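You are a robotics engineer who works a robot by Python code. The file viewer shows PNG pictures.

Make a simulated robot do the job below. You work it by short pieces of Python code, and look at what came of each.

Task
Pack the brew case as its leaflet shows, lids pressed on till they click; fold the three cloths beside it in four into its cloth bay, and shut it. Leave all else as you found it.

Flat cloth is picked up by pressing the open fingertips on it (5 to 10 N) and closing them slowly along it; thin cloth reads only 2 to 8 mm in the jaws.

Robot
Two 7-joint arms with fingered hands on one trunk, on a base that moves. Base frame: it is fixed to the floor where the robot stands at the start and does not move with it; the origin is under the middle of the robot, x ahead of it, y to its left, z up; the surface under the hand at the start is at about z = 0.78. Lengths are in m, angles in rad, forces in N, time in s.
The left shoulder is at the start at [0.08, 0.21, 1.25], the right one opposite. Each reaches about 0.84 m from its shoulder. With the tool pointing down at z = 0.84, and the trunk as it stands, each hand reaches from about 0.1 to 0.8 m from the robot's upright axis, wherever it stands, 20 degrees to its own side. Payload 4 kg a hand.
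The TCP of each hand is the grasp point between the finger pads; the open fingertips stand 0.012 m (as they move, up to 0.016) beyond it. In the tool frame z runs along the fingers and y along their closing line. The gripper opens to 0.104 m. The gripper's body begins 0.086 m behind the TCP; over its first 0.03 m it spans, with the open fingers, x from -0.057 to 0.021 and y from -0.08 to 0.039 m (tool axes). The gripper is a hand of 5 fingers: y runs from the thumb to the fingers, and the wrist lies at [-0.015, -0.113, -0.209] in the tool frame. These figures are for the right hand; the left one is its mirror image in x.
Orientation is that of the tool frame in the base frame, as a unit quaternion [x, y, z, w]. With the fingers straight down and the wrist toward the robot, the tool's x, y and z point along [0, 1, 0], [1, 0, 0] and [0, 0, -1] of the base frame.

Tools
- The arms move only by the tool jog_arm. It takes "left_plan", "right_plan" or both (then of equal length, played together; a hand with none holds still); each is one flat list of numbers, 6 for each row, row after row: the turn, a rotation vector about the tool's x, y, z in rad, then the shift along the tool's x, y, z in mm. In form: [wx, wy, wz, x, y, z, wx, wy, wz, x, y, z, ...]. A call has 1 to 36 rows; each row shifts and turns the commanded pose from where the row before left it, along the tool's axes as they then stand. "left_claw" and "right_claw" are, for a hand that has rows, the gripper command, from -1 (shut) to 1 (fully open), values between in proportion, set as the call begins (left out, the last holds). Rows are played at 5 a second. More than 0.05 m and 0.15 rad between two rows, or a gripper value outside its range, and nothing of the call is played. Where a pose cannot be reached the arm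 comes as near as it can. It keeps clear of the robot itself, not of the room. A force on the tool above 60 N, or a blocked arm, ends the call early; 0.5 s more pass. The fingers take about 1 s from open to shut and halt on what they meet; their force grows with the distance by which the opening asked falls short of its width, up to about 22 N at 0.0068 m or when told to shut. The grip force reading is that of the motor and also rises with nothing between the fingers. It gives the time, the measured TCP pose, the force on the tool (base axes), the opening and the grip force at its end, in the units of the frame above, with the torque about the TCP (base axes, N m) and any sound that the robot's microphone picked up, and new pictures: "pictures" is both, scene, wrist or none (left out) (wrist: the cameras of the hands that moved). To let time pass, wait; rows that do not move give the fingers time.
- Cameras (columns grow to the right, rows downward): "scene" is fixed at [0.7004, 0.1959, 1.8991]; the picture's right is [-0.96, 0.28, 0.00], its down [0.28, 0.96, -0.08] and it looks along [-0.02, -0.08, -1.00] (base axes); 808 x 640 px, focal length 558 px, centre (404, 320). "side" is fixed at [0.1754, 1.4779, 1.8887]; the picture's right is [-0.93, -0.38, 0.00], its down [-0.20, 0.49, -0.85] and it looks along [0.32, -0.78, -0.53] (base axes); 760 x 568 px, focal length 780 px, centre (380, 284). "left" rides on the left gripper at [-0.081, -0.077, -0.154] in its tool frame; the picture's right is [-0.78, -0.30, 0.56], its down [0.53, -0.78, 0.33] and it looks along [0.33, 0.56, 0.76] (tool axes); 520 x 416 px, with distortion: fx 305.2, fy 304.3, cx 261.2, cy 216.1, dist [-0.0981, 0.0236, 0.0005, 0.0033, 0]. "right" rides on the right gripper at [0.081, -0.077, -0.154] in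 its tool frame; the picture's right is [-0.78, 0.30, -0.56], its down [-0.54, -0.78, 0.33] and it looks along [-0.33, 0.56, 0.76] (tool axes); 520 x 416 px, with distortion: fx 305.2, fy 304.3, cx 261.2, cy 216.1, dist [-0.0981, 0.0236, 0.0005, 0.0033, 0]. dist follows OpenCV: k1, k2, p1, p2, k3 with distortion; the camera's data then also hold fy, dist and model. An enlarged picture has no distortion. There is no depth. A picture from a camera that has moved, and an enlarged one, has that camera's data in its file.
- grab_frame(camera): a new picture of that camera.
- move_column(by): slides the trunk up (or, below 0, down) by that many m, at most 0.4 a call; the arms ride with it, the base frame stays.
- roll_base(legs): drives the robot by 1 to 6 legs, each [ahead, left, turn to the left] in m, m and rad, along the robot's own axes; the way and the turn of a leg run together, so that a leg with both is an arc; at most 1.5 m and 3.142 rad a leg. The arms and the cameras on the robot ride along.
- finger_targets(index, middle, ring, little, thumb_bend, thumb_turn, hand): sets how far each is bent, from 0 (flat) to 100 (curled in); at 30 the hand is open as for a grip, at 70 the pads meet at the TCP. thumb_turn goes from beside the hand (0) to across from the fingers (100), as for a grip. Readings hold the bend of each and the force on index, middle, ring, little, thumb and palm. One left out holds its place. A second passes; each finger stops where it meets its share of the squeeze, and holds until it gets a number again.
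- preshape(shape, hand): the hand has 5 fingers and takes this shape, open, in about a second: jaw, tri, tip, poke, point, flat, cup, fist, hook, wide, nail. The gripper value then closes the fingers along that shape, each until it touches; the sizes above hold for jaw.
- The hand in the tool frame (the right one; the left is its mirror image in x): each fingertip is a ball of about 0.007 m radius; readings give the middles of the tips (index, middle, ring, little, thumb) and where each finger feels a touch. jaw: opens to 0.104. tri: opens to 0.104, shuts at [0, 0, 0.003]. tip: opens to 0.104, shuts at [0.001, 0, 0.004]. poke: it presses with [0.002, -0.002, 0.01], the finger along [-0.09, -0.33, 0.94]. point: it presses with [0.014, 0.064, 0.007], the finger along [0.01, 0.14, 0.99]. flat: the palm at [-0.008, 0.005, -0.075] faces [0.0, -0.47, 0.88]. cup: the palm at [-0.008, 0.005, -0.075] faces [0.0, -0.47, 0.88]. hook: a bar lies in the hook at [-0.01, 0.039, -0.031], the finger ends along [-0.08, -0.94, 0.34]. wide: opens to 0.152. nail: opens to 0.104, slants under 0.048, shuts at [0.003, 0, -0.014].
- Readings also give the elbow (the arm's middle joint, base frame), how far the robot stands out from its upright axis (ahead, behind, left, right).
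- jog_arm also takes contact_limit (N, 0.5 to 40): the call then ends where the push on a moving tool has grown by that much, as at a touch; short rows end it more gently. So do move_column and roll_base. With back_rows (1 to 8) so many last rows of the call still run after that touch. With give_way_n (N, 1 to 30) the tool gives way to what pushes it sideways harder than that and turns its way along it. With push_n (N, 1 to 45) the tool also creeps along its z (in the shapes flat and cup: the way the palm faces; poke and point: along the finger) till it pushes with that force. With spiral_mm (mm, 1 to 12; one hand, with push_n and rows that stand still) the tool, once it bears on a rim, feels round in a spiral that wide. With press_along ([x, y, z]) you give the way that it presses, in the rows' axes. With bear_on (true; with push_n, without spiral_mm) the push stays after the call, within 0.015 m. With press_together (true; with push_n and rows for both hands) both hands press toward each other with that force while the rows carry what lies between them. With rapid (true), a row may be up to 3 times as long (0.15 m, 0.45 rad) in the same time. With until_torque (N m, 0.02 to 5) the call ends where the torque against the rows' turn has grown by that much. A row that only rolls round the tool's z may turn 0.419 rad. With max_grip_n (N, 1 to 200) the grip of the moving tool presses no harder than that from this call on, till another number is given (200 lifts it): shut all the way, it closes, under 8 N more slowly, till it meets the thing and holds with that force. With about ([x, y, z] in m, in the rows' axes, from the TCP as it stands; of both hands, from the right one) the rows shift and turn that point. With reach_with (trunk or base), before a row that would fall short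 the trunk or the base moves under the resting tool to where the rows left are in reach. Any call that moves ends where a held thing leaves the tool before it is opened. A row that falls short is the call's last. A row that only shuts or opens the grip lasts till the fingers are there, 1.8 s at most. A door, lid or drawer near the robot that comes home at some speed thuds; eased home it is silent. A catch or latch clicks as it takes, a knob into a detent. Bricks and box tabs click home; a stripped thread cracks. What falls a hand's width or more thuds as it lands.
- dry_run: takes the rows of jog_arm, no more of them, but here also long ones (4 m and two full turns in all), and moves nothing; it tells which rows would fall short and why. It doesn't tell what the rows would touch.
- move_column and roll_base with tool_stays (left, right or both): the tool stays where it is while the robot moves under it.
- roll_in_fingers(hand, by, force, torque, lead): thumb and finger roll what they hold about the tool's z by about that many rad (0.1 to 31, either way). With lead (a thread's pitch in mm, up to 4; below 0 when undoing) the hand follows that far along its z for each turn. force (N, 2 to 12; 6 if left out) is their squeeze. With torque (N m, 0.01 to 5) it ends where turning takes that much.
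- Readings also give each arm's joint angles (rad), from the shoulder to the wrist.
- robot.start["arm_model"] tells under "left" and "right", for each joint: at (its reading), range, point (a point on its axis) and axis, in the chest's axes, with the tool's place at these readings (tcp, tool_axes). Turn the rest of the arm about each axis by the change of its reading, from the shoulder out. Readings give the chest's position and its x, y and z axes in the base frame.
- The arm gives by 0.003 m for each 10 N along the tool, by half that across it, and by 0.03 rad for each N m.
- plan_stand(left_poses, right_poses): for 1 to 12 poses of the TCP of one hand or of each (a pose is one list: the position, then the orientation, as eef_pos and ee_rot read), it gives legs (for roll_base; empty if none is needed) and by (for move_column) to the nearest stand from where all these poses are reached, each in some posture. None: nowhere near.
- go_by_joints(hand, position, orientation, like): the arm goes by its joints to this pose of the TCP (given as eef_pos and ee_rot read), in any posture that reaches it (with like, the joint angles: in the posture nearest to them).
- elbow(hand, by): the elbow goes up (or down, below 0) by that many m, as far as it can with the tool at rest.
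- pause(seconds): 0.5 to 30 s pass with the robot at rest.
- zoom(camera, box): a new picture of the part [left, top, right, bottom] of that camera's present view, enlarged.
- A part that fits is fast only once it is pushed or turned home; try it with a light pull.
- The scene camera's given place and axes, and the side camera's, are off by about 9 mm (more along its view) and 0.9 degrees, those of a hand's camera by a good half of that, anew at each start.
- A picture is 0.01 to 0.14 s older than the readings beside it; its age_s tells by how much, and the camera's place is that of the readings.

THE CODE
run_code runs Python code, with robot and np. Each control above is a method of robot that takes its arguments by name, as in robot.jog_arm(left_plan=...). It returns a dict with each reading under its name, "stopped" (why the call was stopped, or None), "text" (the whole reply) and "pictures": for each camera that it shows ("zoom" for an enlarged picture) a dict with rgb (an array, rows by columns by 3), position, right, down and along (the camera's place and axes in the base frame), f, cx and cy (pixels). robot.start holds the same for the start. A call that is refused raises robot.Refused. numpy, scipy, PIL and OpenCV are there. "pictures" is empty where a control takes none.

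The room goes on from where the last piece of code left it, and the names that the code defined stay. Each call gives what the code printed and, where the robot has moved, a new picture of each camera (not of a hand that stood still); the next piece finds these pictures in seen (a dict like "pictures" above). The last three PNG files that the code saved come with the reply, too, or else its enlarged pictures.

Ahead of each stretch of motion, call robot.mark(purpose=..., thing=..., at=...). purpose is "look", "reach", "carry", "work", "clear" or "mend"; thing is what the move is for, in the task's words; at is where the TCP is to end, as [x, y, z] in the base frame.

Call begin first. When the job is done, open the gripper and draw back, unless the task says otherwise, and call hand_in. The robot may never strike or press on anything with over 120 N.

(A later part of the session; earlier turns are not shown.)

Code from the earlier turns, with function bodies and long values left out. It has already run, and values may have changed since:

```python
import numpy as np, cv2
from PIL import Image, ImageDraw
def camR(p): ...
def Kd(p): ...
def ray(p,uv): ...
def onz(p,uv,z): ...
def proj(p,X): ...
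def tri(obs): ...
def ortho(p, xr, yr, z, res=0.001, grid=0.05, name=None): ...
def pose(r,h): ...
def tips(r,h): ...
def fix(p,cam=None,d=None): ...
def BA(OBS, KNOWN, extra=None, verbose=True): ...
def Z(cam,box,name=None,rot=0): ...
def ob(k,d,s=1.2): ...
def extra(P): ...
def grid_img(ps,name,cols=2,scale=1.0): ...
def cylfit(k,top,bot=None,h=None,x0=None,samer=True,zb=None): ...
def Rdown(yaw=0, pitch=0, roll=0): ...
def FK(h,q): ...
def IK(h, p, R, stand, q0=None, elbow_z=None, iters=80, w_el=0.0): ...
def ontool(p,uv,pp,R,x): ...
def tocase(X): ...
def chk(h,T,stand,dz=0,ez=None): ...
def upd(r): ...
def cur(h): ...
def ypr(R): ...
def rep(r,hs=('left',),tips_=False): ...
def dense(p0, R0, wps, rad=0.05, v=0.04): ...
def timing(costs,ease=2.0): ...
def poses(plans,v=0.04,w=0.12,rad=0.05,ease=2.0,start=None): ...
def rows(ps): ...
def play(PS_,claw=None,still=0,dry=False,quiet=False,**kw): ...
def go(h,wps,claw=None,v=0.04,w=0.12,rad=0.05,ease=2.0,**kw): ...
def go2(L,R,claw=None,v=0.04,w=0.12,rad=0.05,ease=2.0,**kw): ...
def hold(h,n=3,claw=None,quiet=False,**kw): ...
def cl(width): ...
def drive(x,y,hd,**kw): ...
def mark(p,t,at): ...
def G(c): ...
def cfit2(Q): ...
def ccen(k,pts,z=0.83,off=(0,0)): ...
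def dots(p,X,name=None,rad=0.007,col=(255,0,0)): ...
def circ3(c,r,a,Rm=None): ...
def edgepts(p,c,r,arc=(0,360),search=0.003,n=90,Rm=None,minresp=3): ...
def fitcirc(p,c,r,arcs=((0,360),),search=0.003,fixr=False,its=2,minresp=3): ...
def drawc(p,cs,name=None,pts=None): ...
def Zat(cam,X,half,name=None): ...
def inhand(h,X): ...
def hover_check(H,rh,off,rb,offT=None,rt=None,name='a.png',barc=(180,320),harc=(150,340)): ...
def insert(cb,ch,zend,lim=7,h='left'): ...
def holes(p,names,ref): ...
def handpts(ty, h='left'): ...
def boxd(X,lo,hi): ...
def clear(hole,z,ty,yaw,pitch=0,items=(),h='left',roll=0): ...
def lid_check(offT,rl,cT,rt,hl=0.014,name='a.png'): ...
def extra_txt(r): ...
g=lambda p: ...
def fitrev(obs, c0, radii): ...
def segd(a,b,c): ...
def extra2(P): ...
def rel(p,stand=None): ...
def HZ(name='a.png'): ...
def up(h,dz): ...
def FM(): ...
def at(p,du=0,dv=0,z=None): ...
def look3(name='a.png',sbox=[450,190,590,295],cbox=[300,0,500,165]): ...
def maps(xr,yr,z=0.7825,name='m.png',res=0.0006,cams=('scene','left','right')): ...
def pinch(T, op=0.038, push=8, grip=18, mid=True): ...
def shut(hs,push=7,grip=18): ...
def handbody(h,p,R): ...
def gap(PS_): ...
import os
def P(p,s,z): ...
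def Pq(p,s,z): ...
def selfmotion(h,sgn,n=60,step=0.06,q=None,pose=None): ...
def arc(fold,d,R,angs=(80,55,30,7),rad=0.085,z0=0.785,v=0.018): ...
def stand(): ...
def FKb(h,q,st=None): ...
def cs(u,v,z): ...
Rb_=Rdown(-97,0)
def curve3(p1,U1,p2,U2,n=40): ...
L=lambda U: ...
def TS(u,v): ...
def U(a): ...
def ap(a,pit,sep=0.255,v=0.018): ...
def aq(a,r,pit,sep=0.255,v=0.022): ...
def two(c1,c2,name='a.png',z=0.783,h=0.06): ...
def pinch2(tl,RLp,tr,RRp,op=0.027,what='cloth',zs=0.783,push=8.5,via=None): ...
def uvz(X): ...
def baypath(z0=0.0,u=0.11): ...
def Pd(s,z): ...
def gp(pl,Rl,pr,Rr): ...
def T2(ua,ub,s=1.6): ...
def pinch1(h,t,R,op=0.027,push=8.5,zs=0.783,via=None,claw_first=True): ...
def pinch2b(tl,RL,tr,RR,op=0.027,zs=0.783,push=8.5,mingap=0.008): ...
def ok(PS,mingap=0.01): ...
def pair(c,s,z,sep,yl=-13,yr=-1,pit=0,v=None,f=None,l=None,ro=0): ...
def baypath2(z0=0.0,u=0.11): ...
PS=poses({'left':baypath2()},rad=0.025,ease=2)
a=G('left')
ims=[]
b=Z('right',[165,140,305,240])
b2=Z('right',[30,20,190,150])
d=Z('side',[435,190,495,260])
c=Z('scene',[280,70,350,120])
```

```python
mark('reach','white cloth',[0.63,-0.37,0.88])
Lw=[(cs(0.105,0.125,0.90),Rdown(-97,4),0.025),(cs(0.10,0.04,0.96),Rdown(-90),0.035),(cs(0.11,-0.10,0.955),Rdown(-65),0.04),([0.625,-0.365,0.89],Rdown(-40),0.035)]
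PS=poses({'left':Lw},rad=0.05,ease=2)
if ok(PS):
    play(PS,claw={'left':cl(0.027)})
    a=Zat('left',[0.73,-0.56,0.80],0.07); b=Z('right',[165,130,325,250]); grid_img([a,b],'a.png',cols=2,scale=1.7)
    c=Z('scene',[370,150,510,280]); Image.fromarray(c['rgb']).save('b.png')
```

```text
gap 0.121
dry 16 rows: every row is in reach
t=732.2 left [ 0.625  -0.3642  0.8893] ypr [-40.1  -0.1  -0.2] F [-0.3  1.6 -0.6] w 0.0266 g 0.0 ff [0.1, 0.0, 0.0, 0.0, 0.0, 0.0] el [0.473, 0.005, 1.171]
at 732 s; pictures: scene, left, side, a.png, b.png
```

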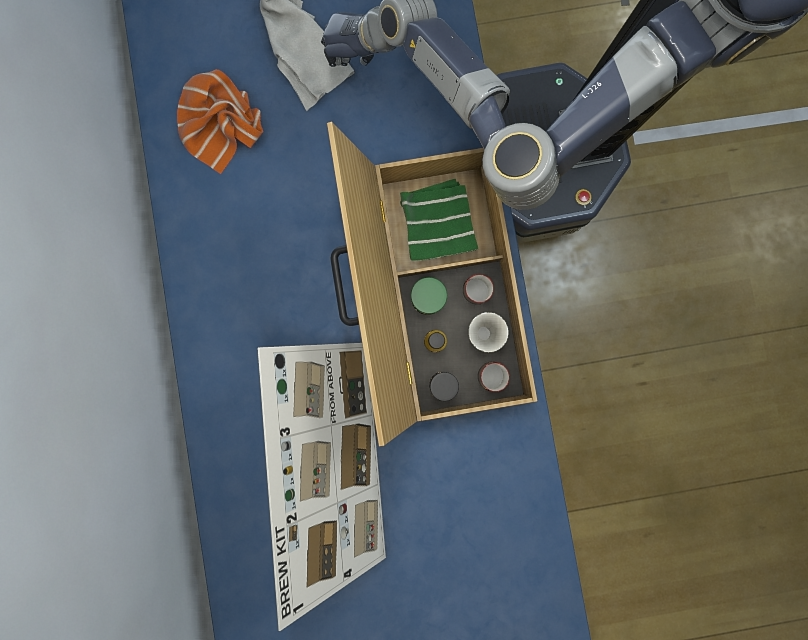

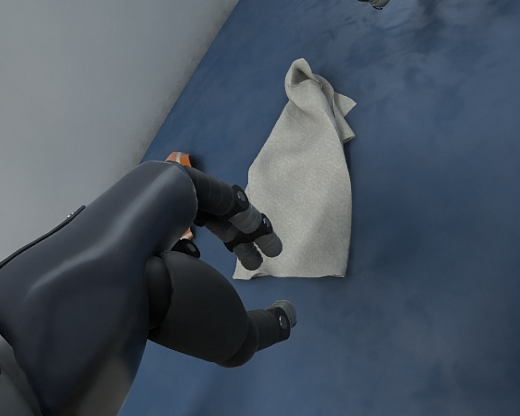

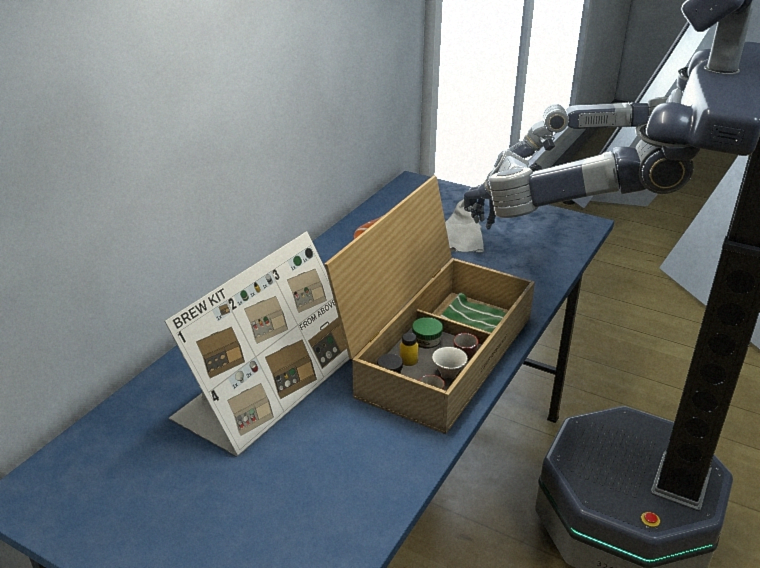

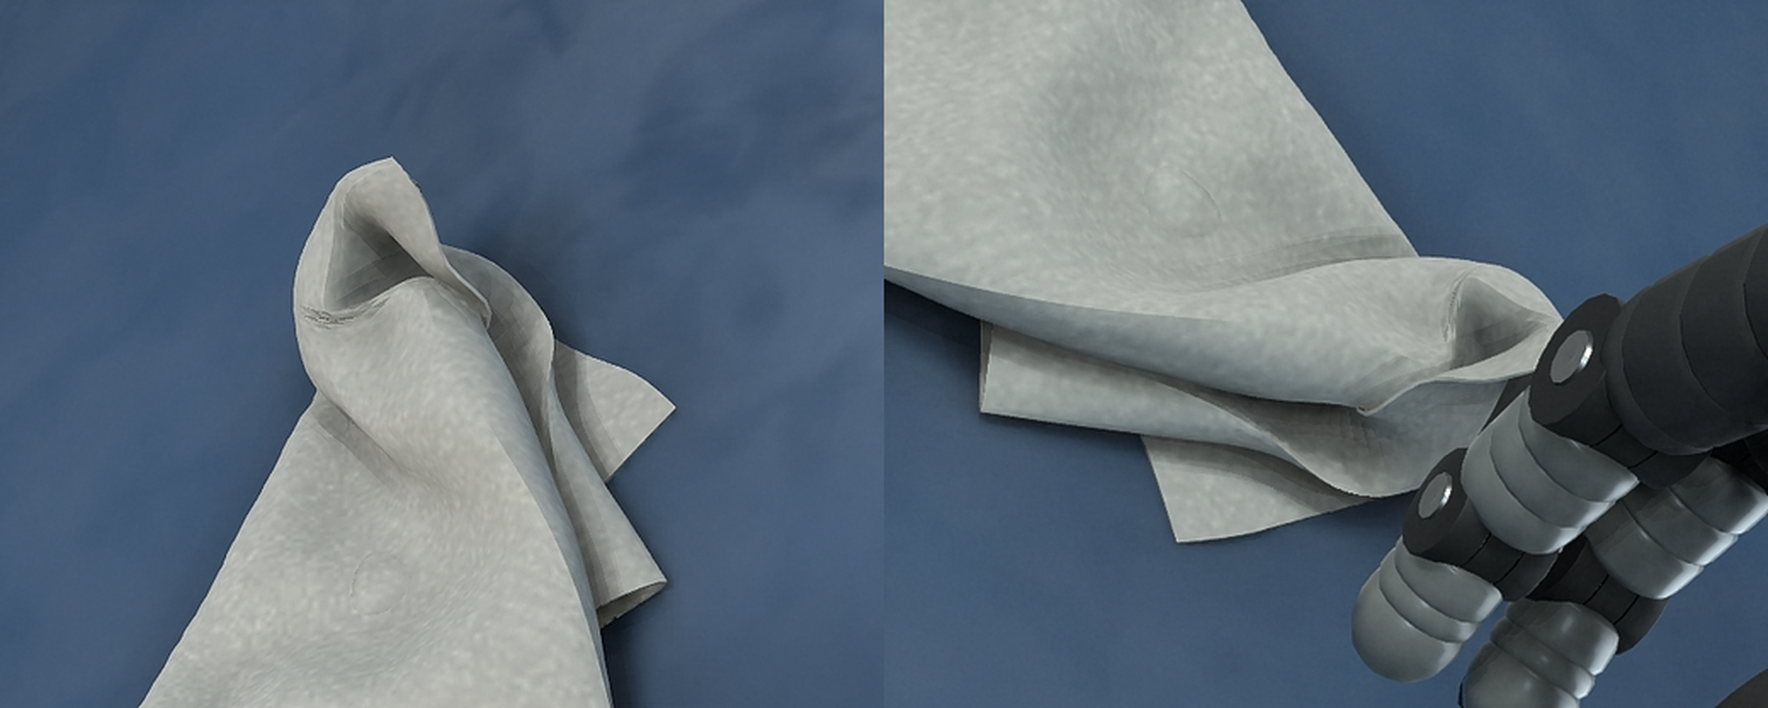

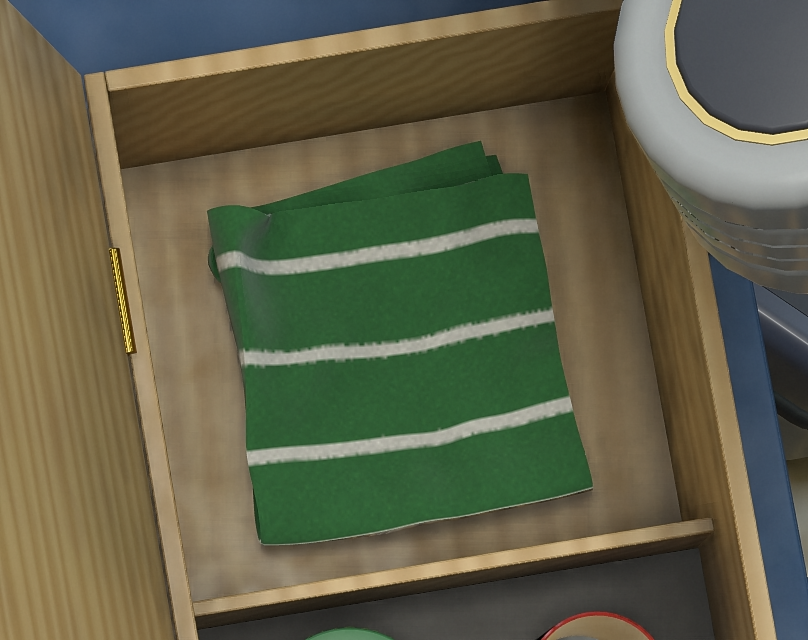

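```python
def T3(ua,ub,s=1.7,off=884): return tri([(fix(a),(ua[0]/s,ua[1]/s)),(fix(b),((ub[0]-off)/s,ub[1]/s))])
for n,ua,ub in [('kink',(488,322),(1365,412)),('P',(665,582),(983,411)),('A1',(675,407),(1177,541)),('dimple',(320,318),(1450,320)),('bump',(420,280),(1405,355)),('edge low',(555,340),(1370,497)),('edge in',(545,400),(1270,435)),('edge up',(445,248),(1490,420)),('edge2',(462,280),(1425,382))]:
    print(n,T3(ua,ub))
sd=Z('side',[440,190,490,240]); a2=Z('left',[270,45,370,150]); l2=Z('left',[215,235,365,300]); r2=Z('right',[30,20,190,150]); sc=Z('scene',[250,0,330,60])
grid_img([g(sd),a2,l2,sc],'a.png',cols=2,scale=1.15)
```

```text
kink (array([ 0.7229, -0.571 ,  0.8016]), [1.7802161511822325, 1.9334524313006325])
P (array([ 0.6725, -0.5264,  0.7801]), [0.6798686157405732, 0.7393898592180574])
A1 (array([ 0.6869, -0.5669,  0.7786]), [0.6232389464966678, 0.6753203901829359])
dimple (array([ 0.7592, -0.5688,  0.805 ]), [9.971327108858295, 10.807214979954876])
bump (array([ 0.7272, -0.567 ,  0.8186]), [3.5013977639022222, 3.8094583825430437])
edge low (array([ 0.7263, -0.5862,  0.7778]), [8.569050271198986, 9.274271037408166])
edge in (array([ 0.7127, -0.563 ,  0.7869]), [2.6144524039834516, 2.8367980884901627])
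edge up (array([ 0.7416, -0.5885,  0.8051]), [6.344170901808597, 6.877197092020185])
edge2 (array([ 0.7267, -0.5734,  0.8131]), [7.4155751310888665, 8.06053703494787])
at 732 s; pictures: a.png
```

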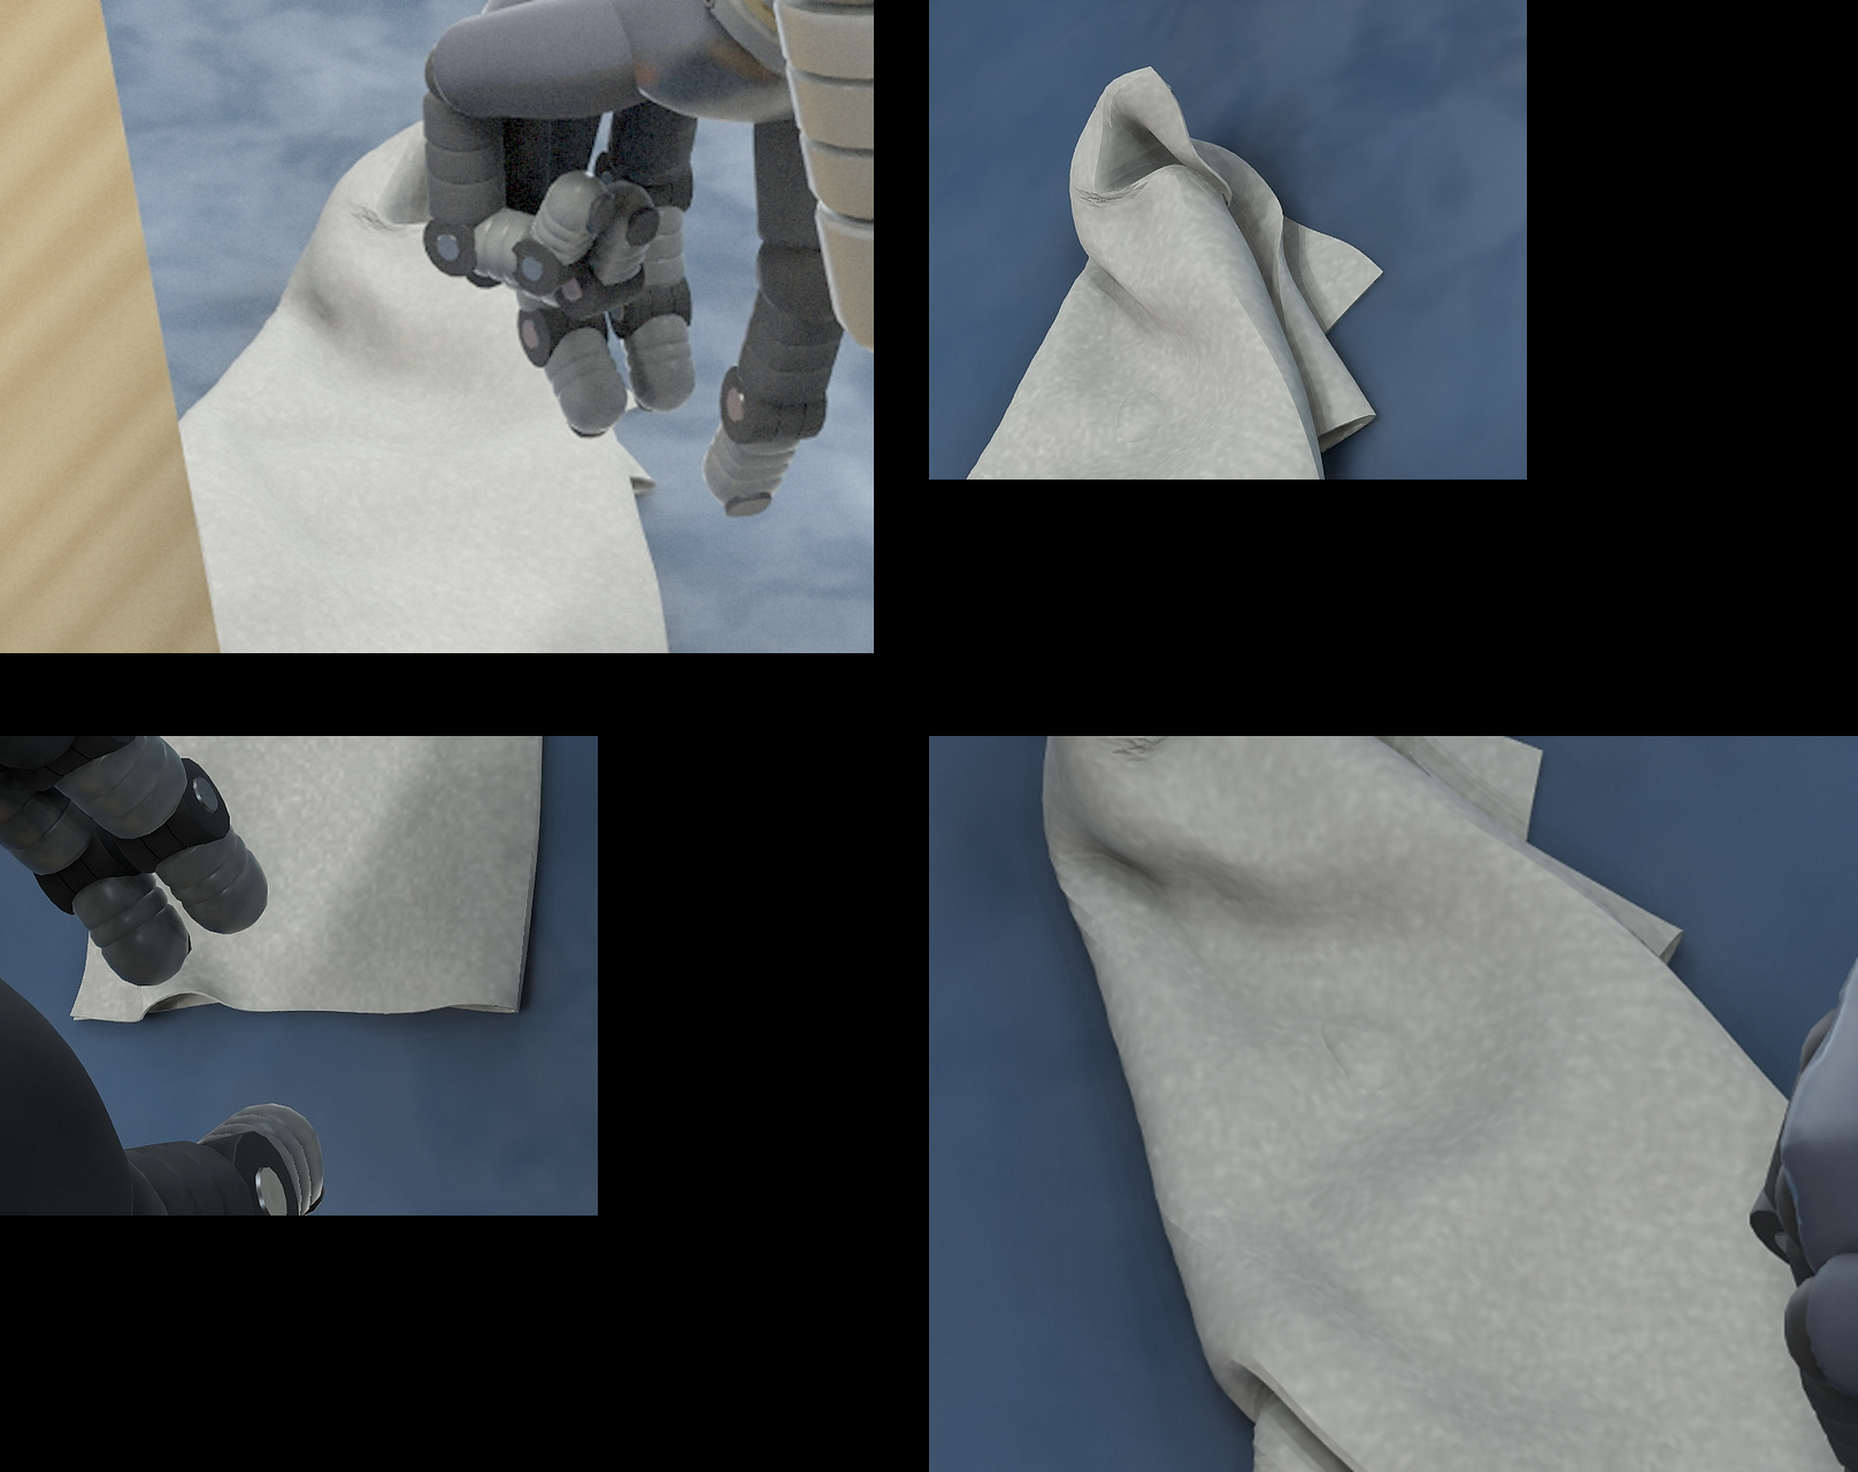

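```python
import inspect
maps((0.55,1.08),(-0.72,-0.2))
pl=G('left');pr=G('right')
grid_img([pl['rgb'],pr['rgb']],'h.png',cols=2,scale=1.8)
```

```text
at 732 s; pictures: h.png
```

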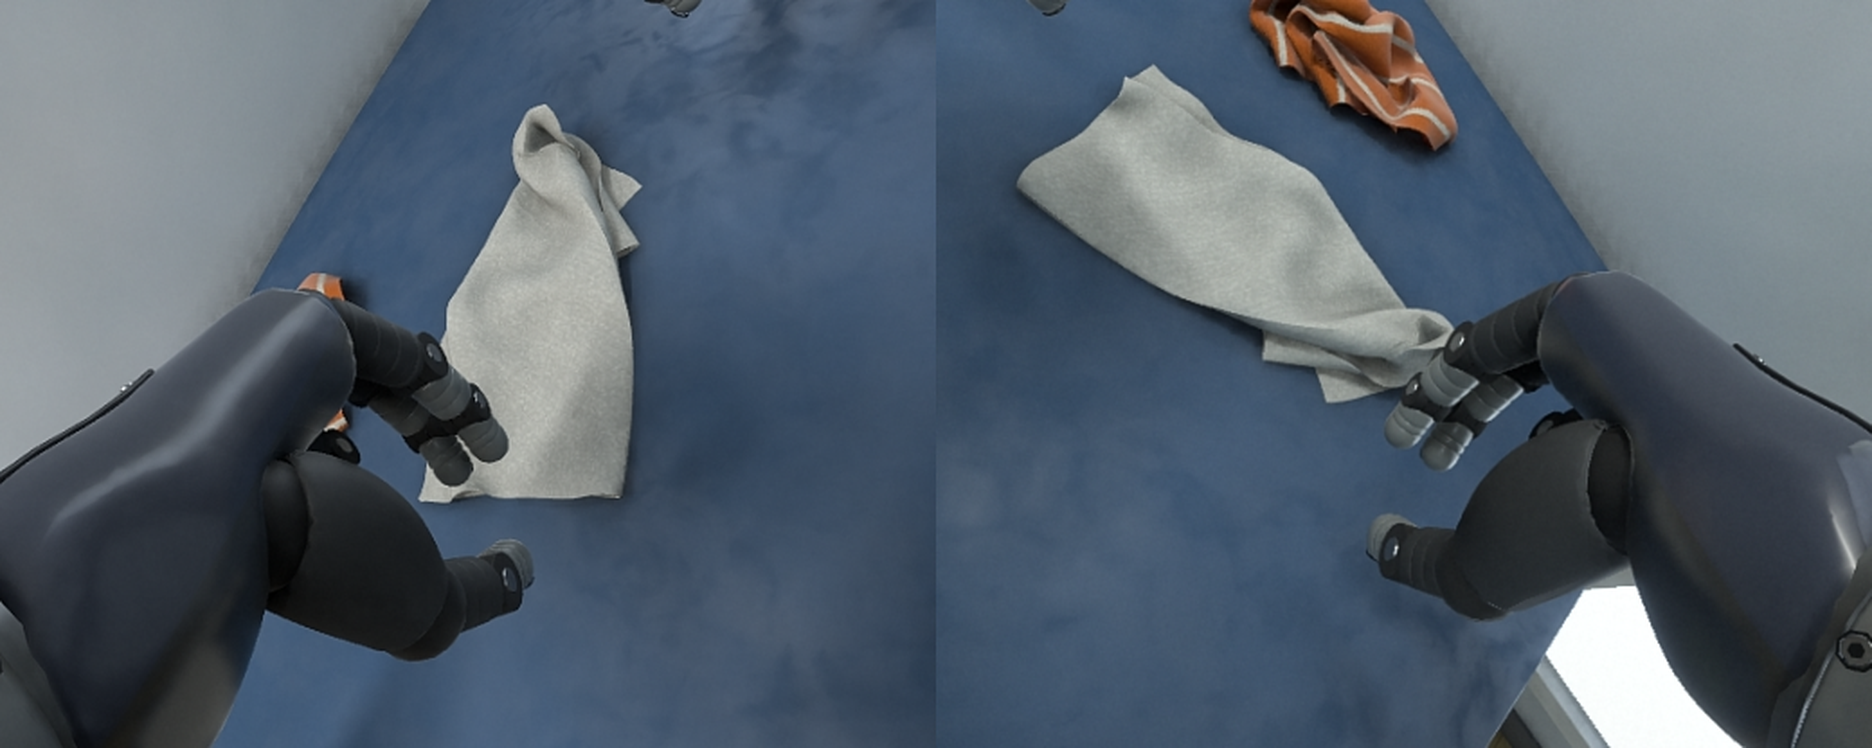

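```python
a=Z('left',[255,40,375,160]); b=Z('right',[165,140,305,240]); grid_img([a,b],'h.png',scale=1.5)
maps((0.58,0.83),(-0.66,-0.3),res=0.0006)
print(a['rgb'].shape,b['rgb'].shape)
```

```text
(417, 520, 3) (417, 520, 3)
at 732 s; pictures: h.png, m.png
```

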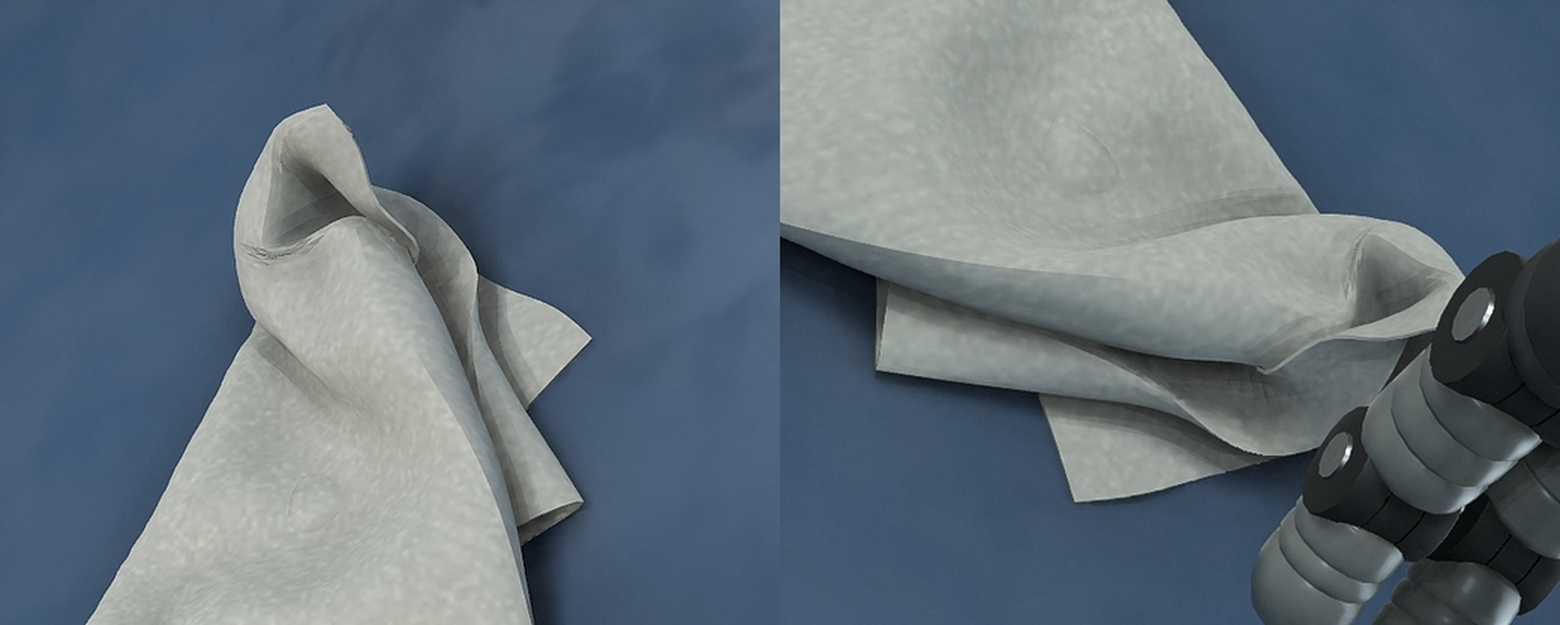

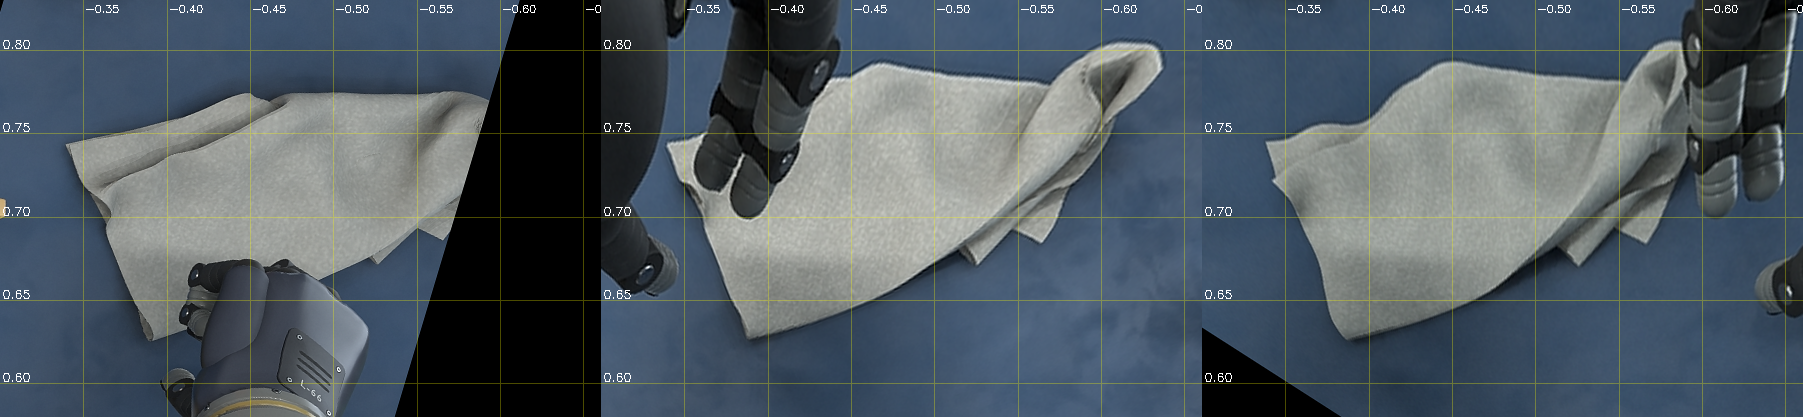

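```python
import cv2
from scipy import ndimage as ndi
def sample(p,X):
    u=proj(p,X.reshape(-1,3)).reshape(X.shape[:-1]+(2,)).astype(np.float32)
    im=p['rgb'].astype(np.float32).mean(2)
    return cv2.remap(im,u[...,0],u[...,1],cv2.INTER_LINEAR,borderValue=0)
def sweep(pa,pb,xr,yr,zs,res=0.0005,win=9,off=(0,0)):
    xs=np.arange(xr[1],xr[0],-res); ys=np.arange(yr[1],yr[0],-res)
    Xg,Yg=np.meshgrid(xs,ys,indexing='ij'); S=[]
    for z in zs:
        X=np.stack([Xg,Yg,np.full_like(Xg,z)],-1)
        A=sample(pa,X); B=sample(pb,X+np.array([off[0],off[1],0]))
        A=ndi.gaussian_filter(A,0.8)-ndi.gaussian_filter(A,3.5); B=ndi.gaussian_filter(B,0.8)-ndi.gaussian_filter(B,3.5)
        A=np.clip(A,-3,3);B=np.clip(B,-3,3)
        f=lambda M: ndi.gaussian_filter(M,win)
        S.append(f(A*B)/np.sqrt(f(A*A)*f(B*B)+1e-6))
    S=np.array(S); return xs,ys,S
za=fix(Zat('left',[0.715,-0.53,0.795],0.085)); zb=fix(Zat('right',[0.715,-0.53,0.795],0.085))
zs=np.arange(0.776,0.84,0.0007)
best=None
for ox in np.arange(-0.003,0.0031,0.001):
    xs,ys,S=sweep(za,zb,(0.68,0.77),(-0.55,-0.47),zs[:50],win=8,off=(ox,0))
    sc=S.max(0).mean(); print(round(ox,4),round(sc,3))
```

```text
-0.003 0.269
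-0.002 0.259
-0.001 0.268
0.0 0.424
0.001 0.539
0.002 0.412
0.003 0.351
at 732 s; pictures: 1304_zoom.png, 1306_zoom.png
```

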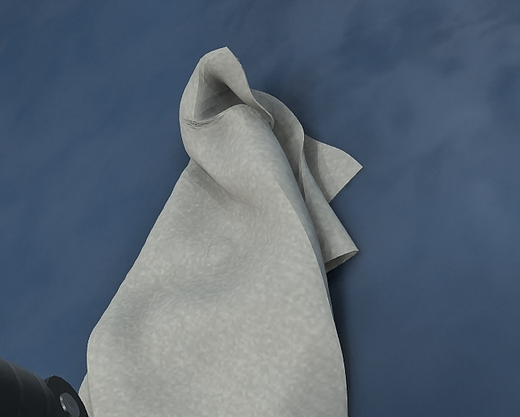

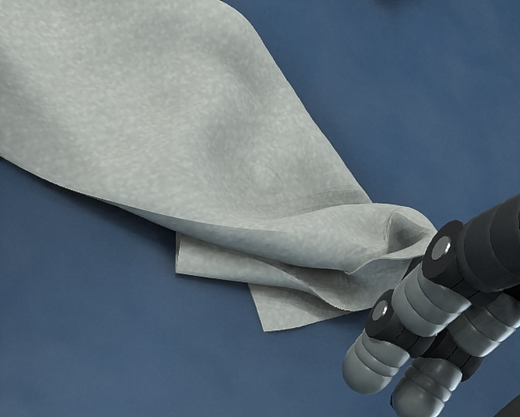

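```python
from PIL import ImageDraw
def hmap(za,zb,xr,yr,zs,off=(0.001,0),win=5,name='hm.png',thr=0.25,scale=4,res=0.0005):
    xs,ys,S=sweep(za,zb,xr,yr,zs,win=win,off=off,res=res)
    S=ndi.gaussian_filter1d(S,1.0,axis=0)
    H=zs[S.argmax(0)]; C=S.max(0)
    col=cv2.applyColorMap((np.clip((H-0.78)/0.045,0,1)*255).astype(np.uint8),cv2.COLORMAP_JET)[...,::-1].copy(); col[C<thr]=0
    Xg,Yg=np.meshgrid(xs,ys,indexing='ij'); T=sample(za,np.stack([Xg,Yg,H],-1)); T=np.repeat(np.clip(T,0,255).astype(np.uint8)[...,None],3,2); T[C<thr]=0
    out=[]
    for k,I in enumerate((col,T)):
        im=Image.fromarray(I).resize((int(I.shape[1]*scale),int(I.shape[0]*scale)),Image.NEAREST); d=ImageDraw.Draw(im)
        for i in range(0,len(xs),20):
            d.text((2,i*scale),'%.2f'%xs[i],fill=(255,255,0))
            for j in range(0,len(ys),20):
                if i==0: d.text((j*scale,12),'%.2f'%ys[j],fill=(255,255,0))
                elif k==0 and C[i,j]>thr: d.text((j*scale-6,i*scale-5),'%d'%round((H[i,j]-0.78)*1000),fill=(255,255,255))
        out.append(np.array(im))
    grid_img(out,name,cols=2); return xs,ys,H,C
xs_,ys_,H_,C_=hmap(za,zb,(0.65,0.79),(-0.60,-0.47),zs,scale=3.4)
```

```text
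at 732 s; pictures: hm.png
```

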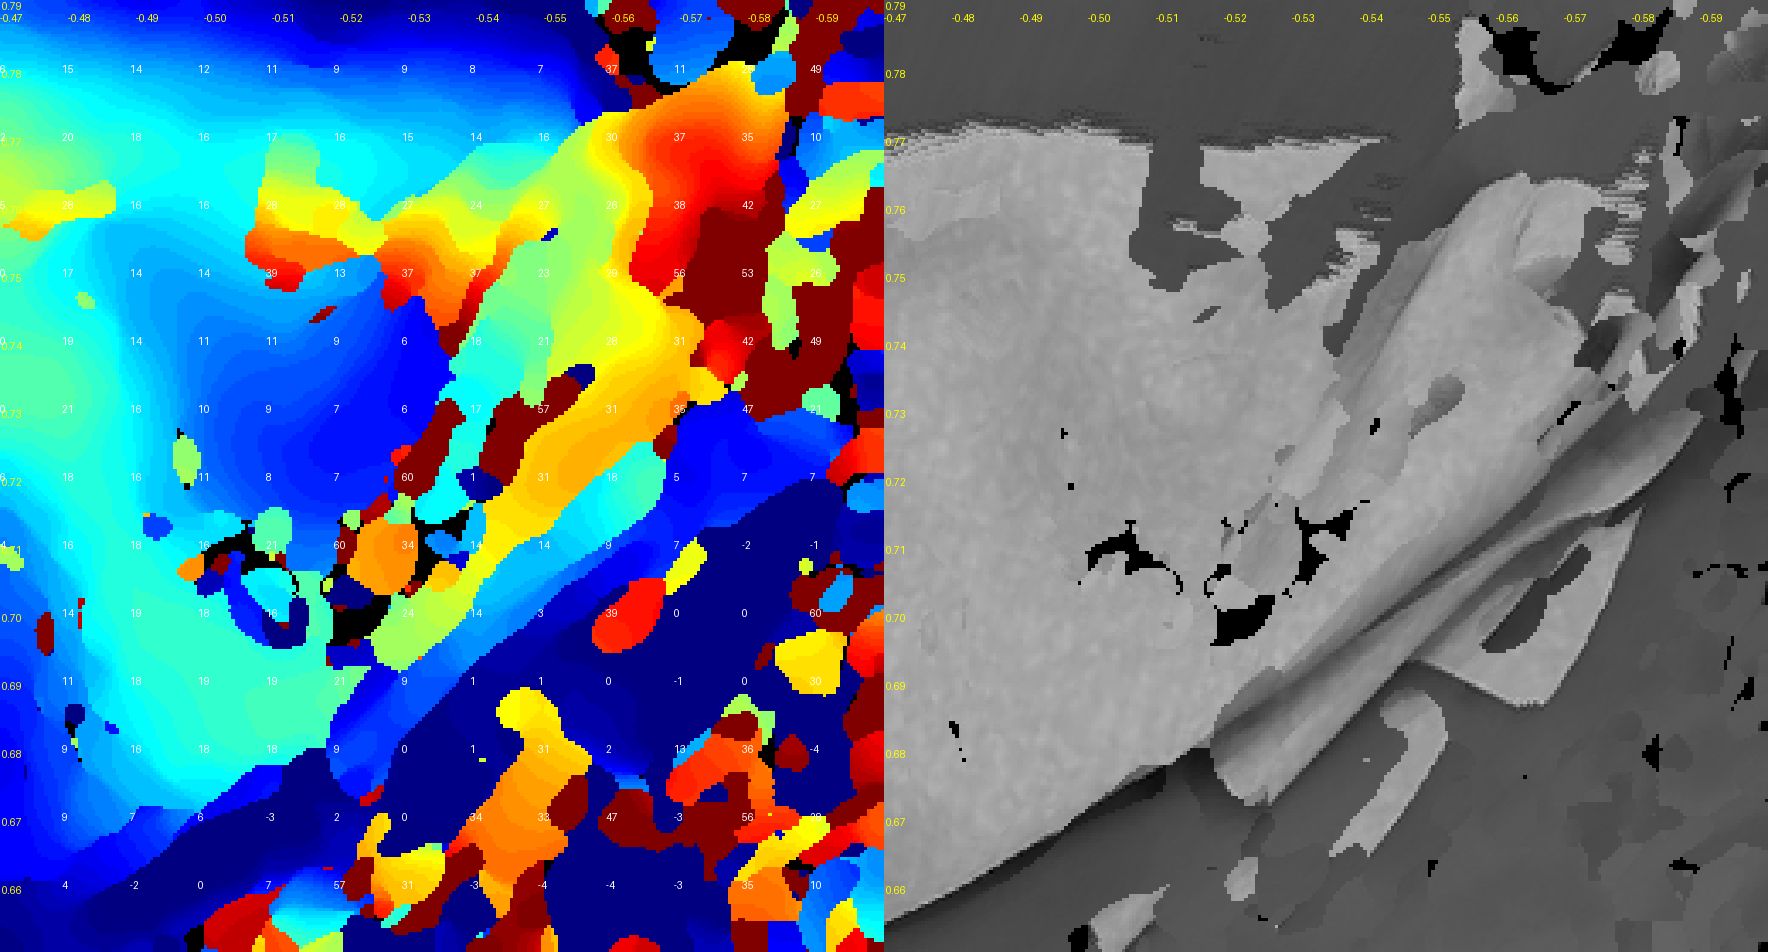

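```python
tl=np.array([0.650,-0.405]); tr=np.array([0.719,-0.549])
for yl,yr,rl,rr in [(15,43,0,0),(12,45,0,0),(10,45,0,0),(12,45,0,6),(12,45,-3,6),(12,45,0,10)]:
    RL=Rdown(yl,0,rl);RR=Rdown(yr,0,rr)
    print(yl,yr,rl,rr,round(gp(np.array([*tl,0.792]),RL,np.array([*tr,0.802]),RR),4))
RL=Rdown(12);RR=Rdown(45,0,6)
PS=poses({'left':[([0.64,-0.39,0.85],Rdown(0),0.03),([*tl,0.815],RL,0.02),([*tl,0.80],RL,0.012)],'right':[([0.70,-0.57,0.868],Rdown(40,0,4),0.03),([*tr,0.835],RR,0.02),([*tr,0.802],RR,0.012)]},rad=0.02,ease=1.3)
print(ok(PS)); print(play(PS,dry=True)['text'])
```

```text
15 43 0 0 -0.0131
12 45 0 0 -0.0048
10 45 0 0 -0.0016
12 45 0 6 0.0126
12 45 -3 6 0.0199
12 45 0 10 0.0248
hand gap 0.011, tcp distance 0.160..0.237
dry 12 rows: every row is in reach
True
dry 12 rows: every row is in reach
every row is in reach
left fingertips at the last pose, as now bent (base frame): [[0.671, -0.41, 0.796], [0.668, -0.393, 0.796], [0.637, -0.382, 0.855], [0.634, -0.371, 0.861], [0.629, -0.409, 0.797]]
right fingertips at the last pose, as now bent (base frame): [[0.726, -0.529, 0.799], [0.739, -0.542, 0.797], [0.736, -0.576, 0.854], [0.744, -0.585, 0.86], [0.705, -0.563, 0.799]]
at 732 s; pictures: scene, side
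```

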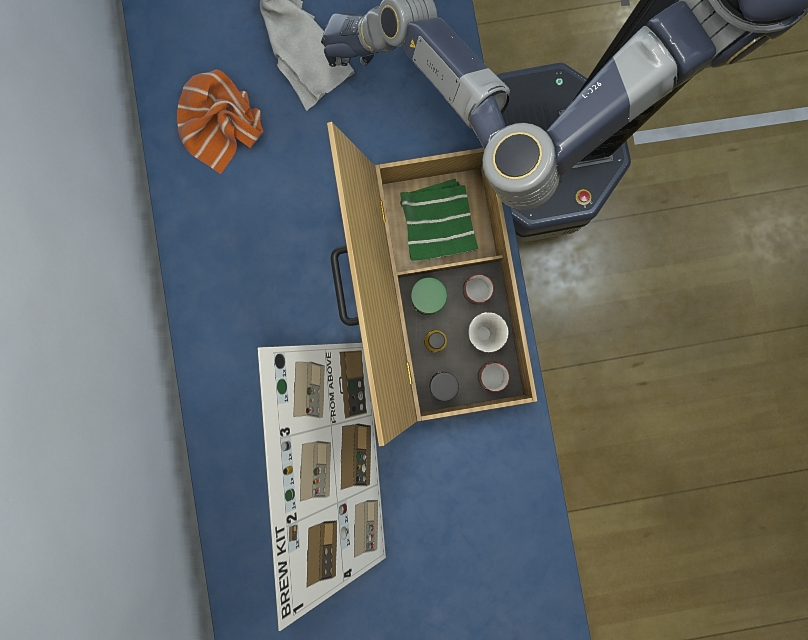

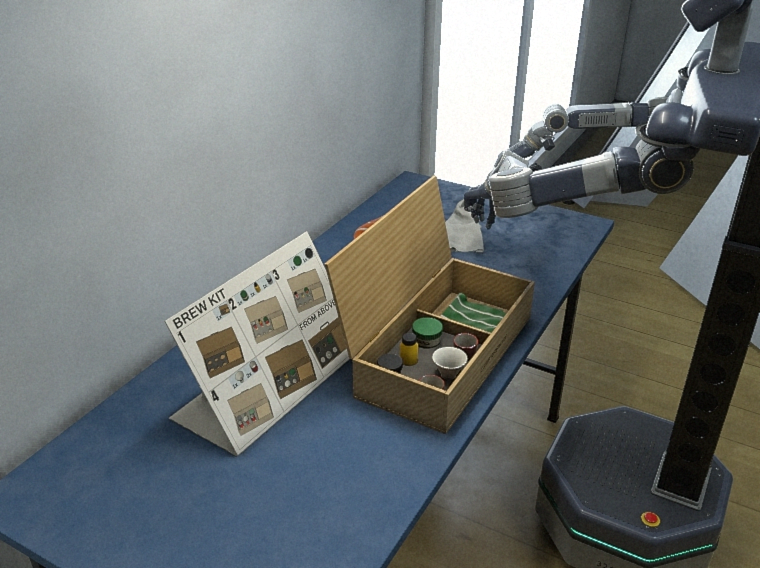

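```python
mark('reach','white cloth',[*tl,0.792])
PS=poses({'left':[([0.64,-0.39,0.85],Rdown(0),0.03),([*tl,0.815],RL,0.02),([*tl,0.80],RL,0.012)],'right':[([0.70,-0.57,0.868],Rdown(40,0,4),0.03),([*tr,0.835],RR,0.02),([*tr,0.803],RR,0.012)]},rad=0.02,ease=1.3)
r=play(PS,claw={'left':cl(0.025),'right':cl(0.036)},max_grip_n=200)
a,b=HZ()
```

```text
t=735.5 left [ 0.6498 -0.4051  0.8001] ypr [12.2  0.2  0.3] F [0.9 0.8 0.4] w 0.0253 g 0.1 ff [0.0, 0.1, 0.0, 0.0, 0.0, 0.1] el [0.458, -0.139, 1.108]
t=735.5 right [ 0.7192 -0.5491  0.8025] ypr [44.6  0.   6.2] F [ 0.  -0.7 -0.6] w 0.0352 g 0.0 ff [0.0, 0.0, 0.0, 0.0, 0.0, 0.0] el [0.375, -0.642, 1.101]
at 736 s; pictures: scene, right, left, side, a.png
```

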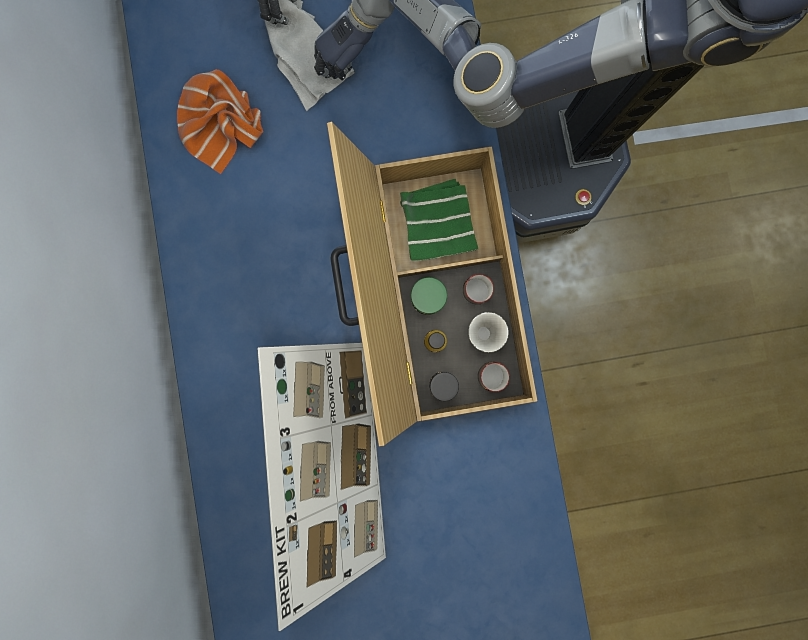

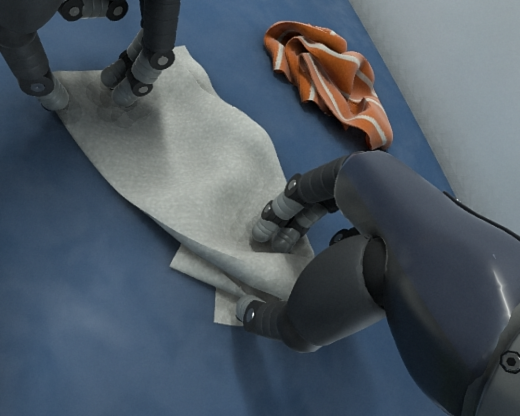

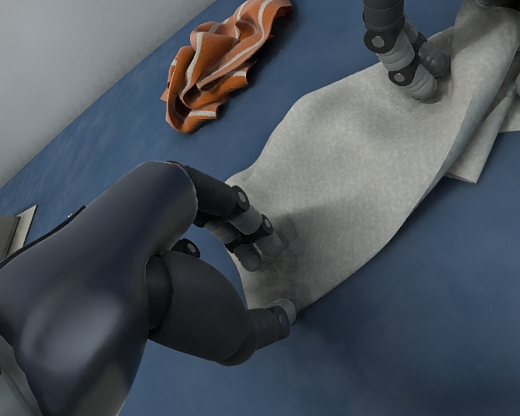

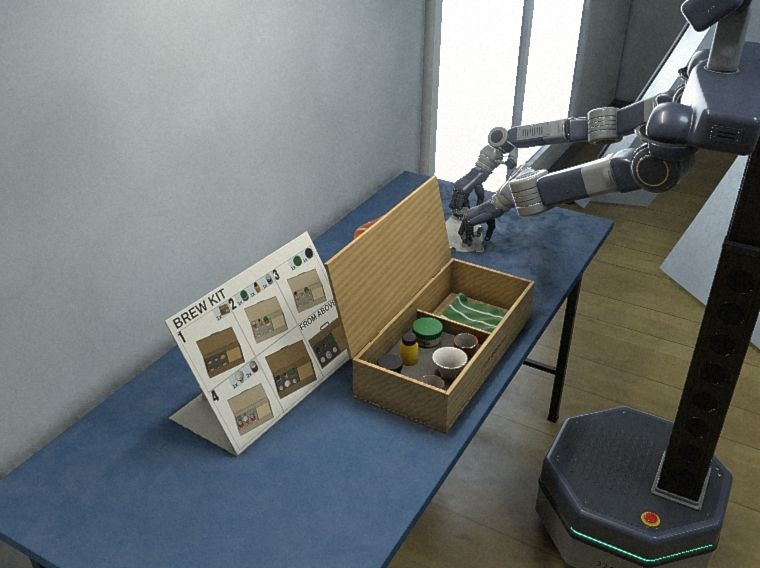

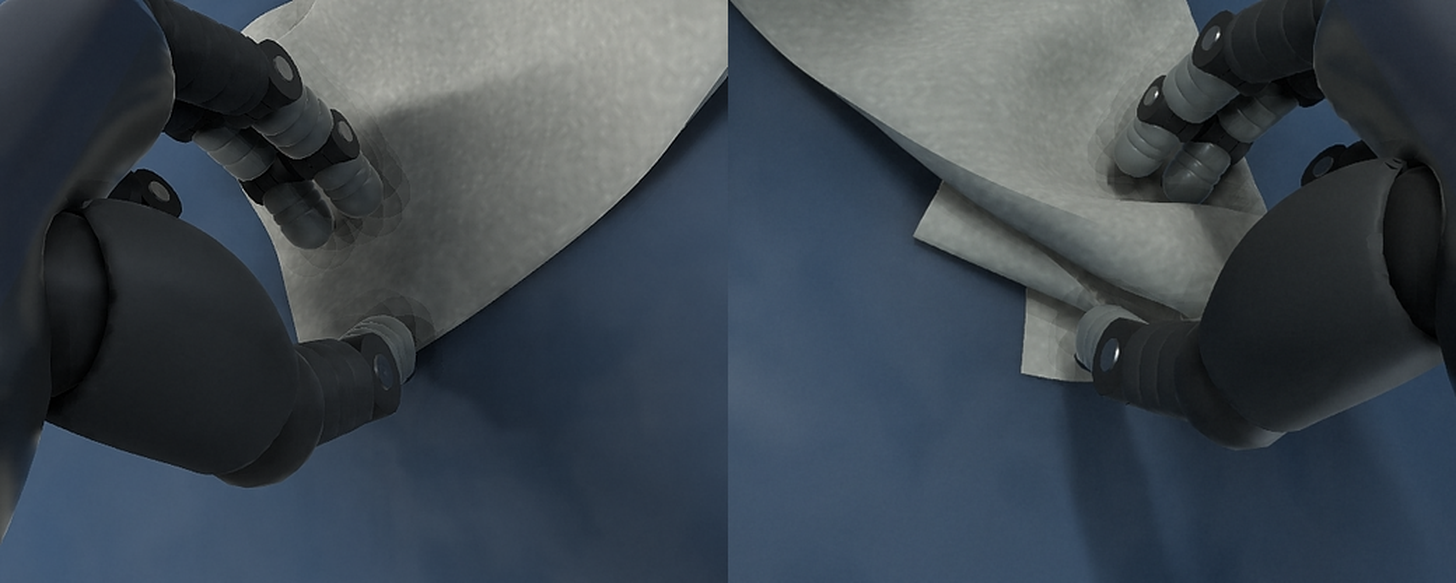

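```python
hold('left',6,push_n=8.5,quiet=True)
hold('left',2,claw=cl(0.012),push_n=8.5,quiet=True)
hold('left',3,claw=-1,push_n=6,max_grip_n=18)
hold('right',3,claw=-1,max_grip_n=18)
a,b=HZ()
```

```text
STOPPED: stopped in row 3 (left hand): the held thing left the tool; the commanded pose is now the measured one
  * left_mean force [1.32, 3.53, 5.53]
  * right_mean force [-1.17, 0.71, -0.61]
t=739.5 left [ 0.6518 -0.4041  0.7923] ypr [12.2  0.4  0.3] F [1.7 3.  3.3] w 0.0 g 0.1 ff [0.1, 0.0, 0.0, 0.0, 0.1, 0.0] el [0.456, -0.142, 1.104]
  * left_mean force [0.67, 3.73, 3.61]
  * right_mean force [-0.04, 0.29, -1.82]
t=741.0 right [ 0.7187 -0.5486  0.8037] ypr [44.6  0.   6.2] F [ 0.2  0.4 -1.3] w 0.0 g 0.3 ff [0.0, 0.1, 0.0, 0.0, 0.0, 0.1] el [0.375, -0.642, 1.101]
at 741 s; pictures: scene, right, left, side, a.png
```

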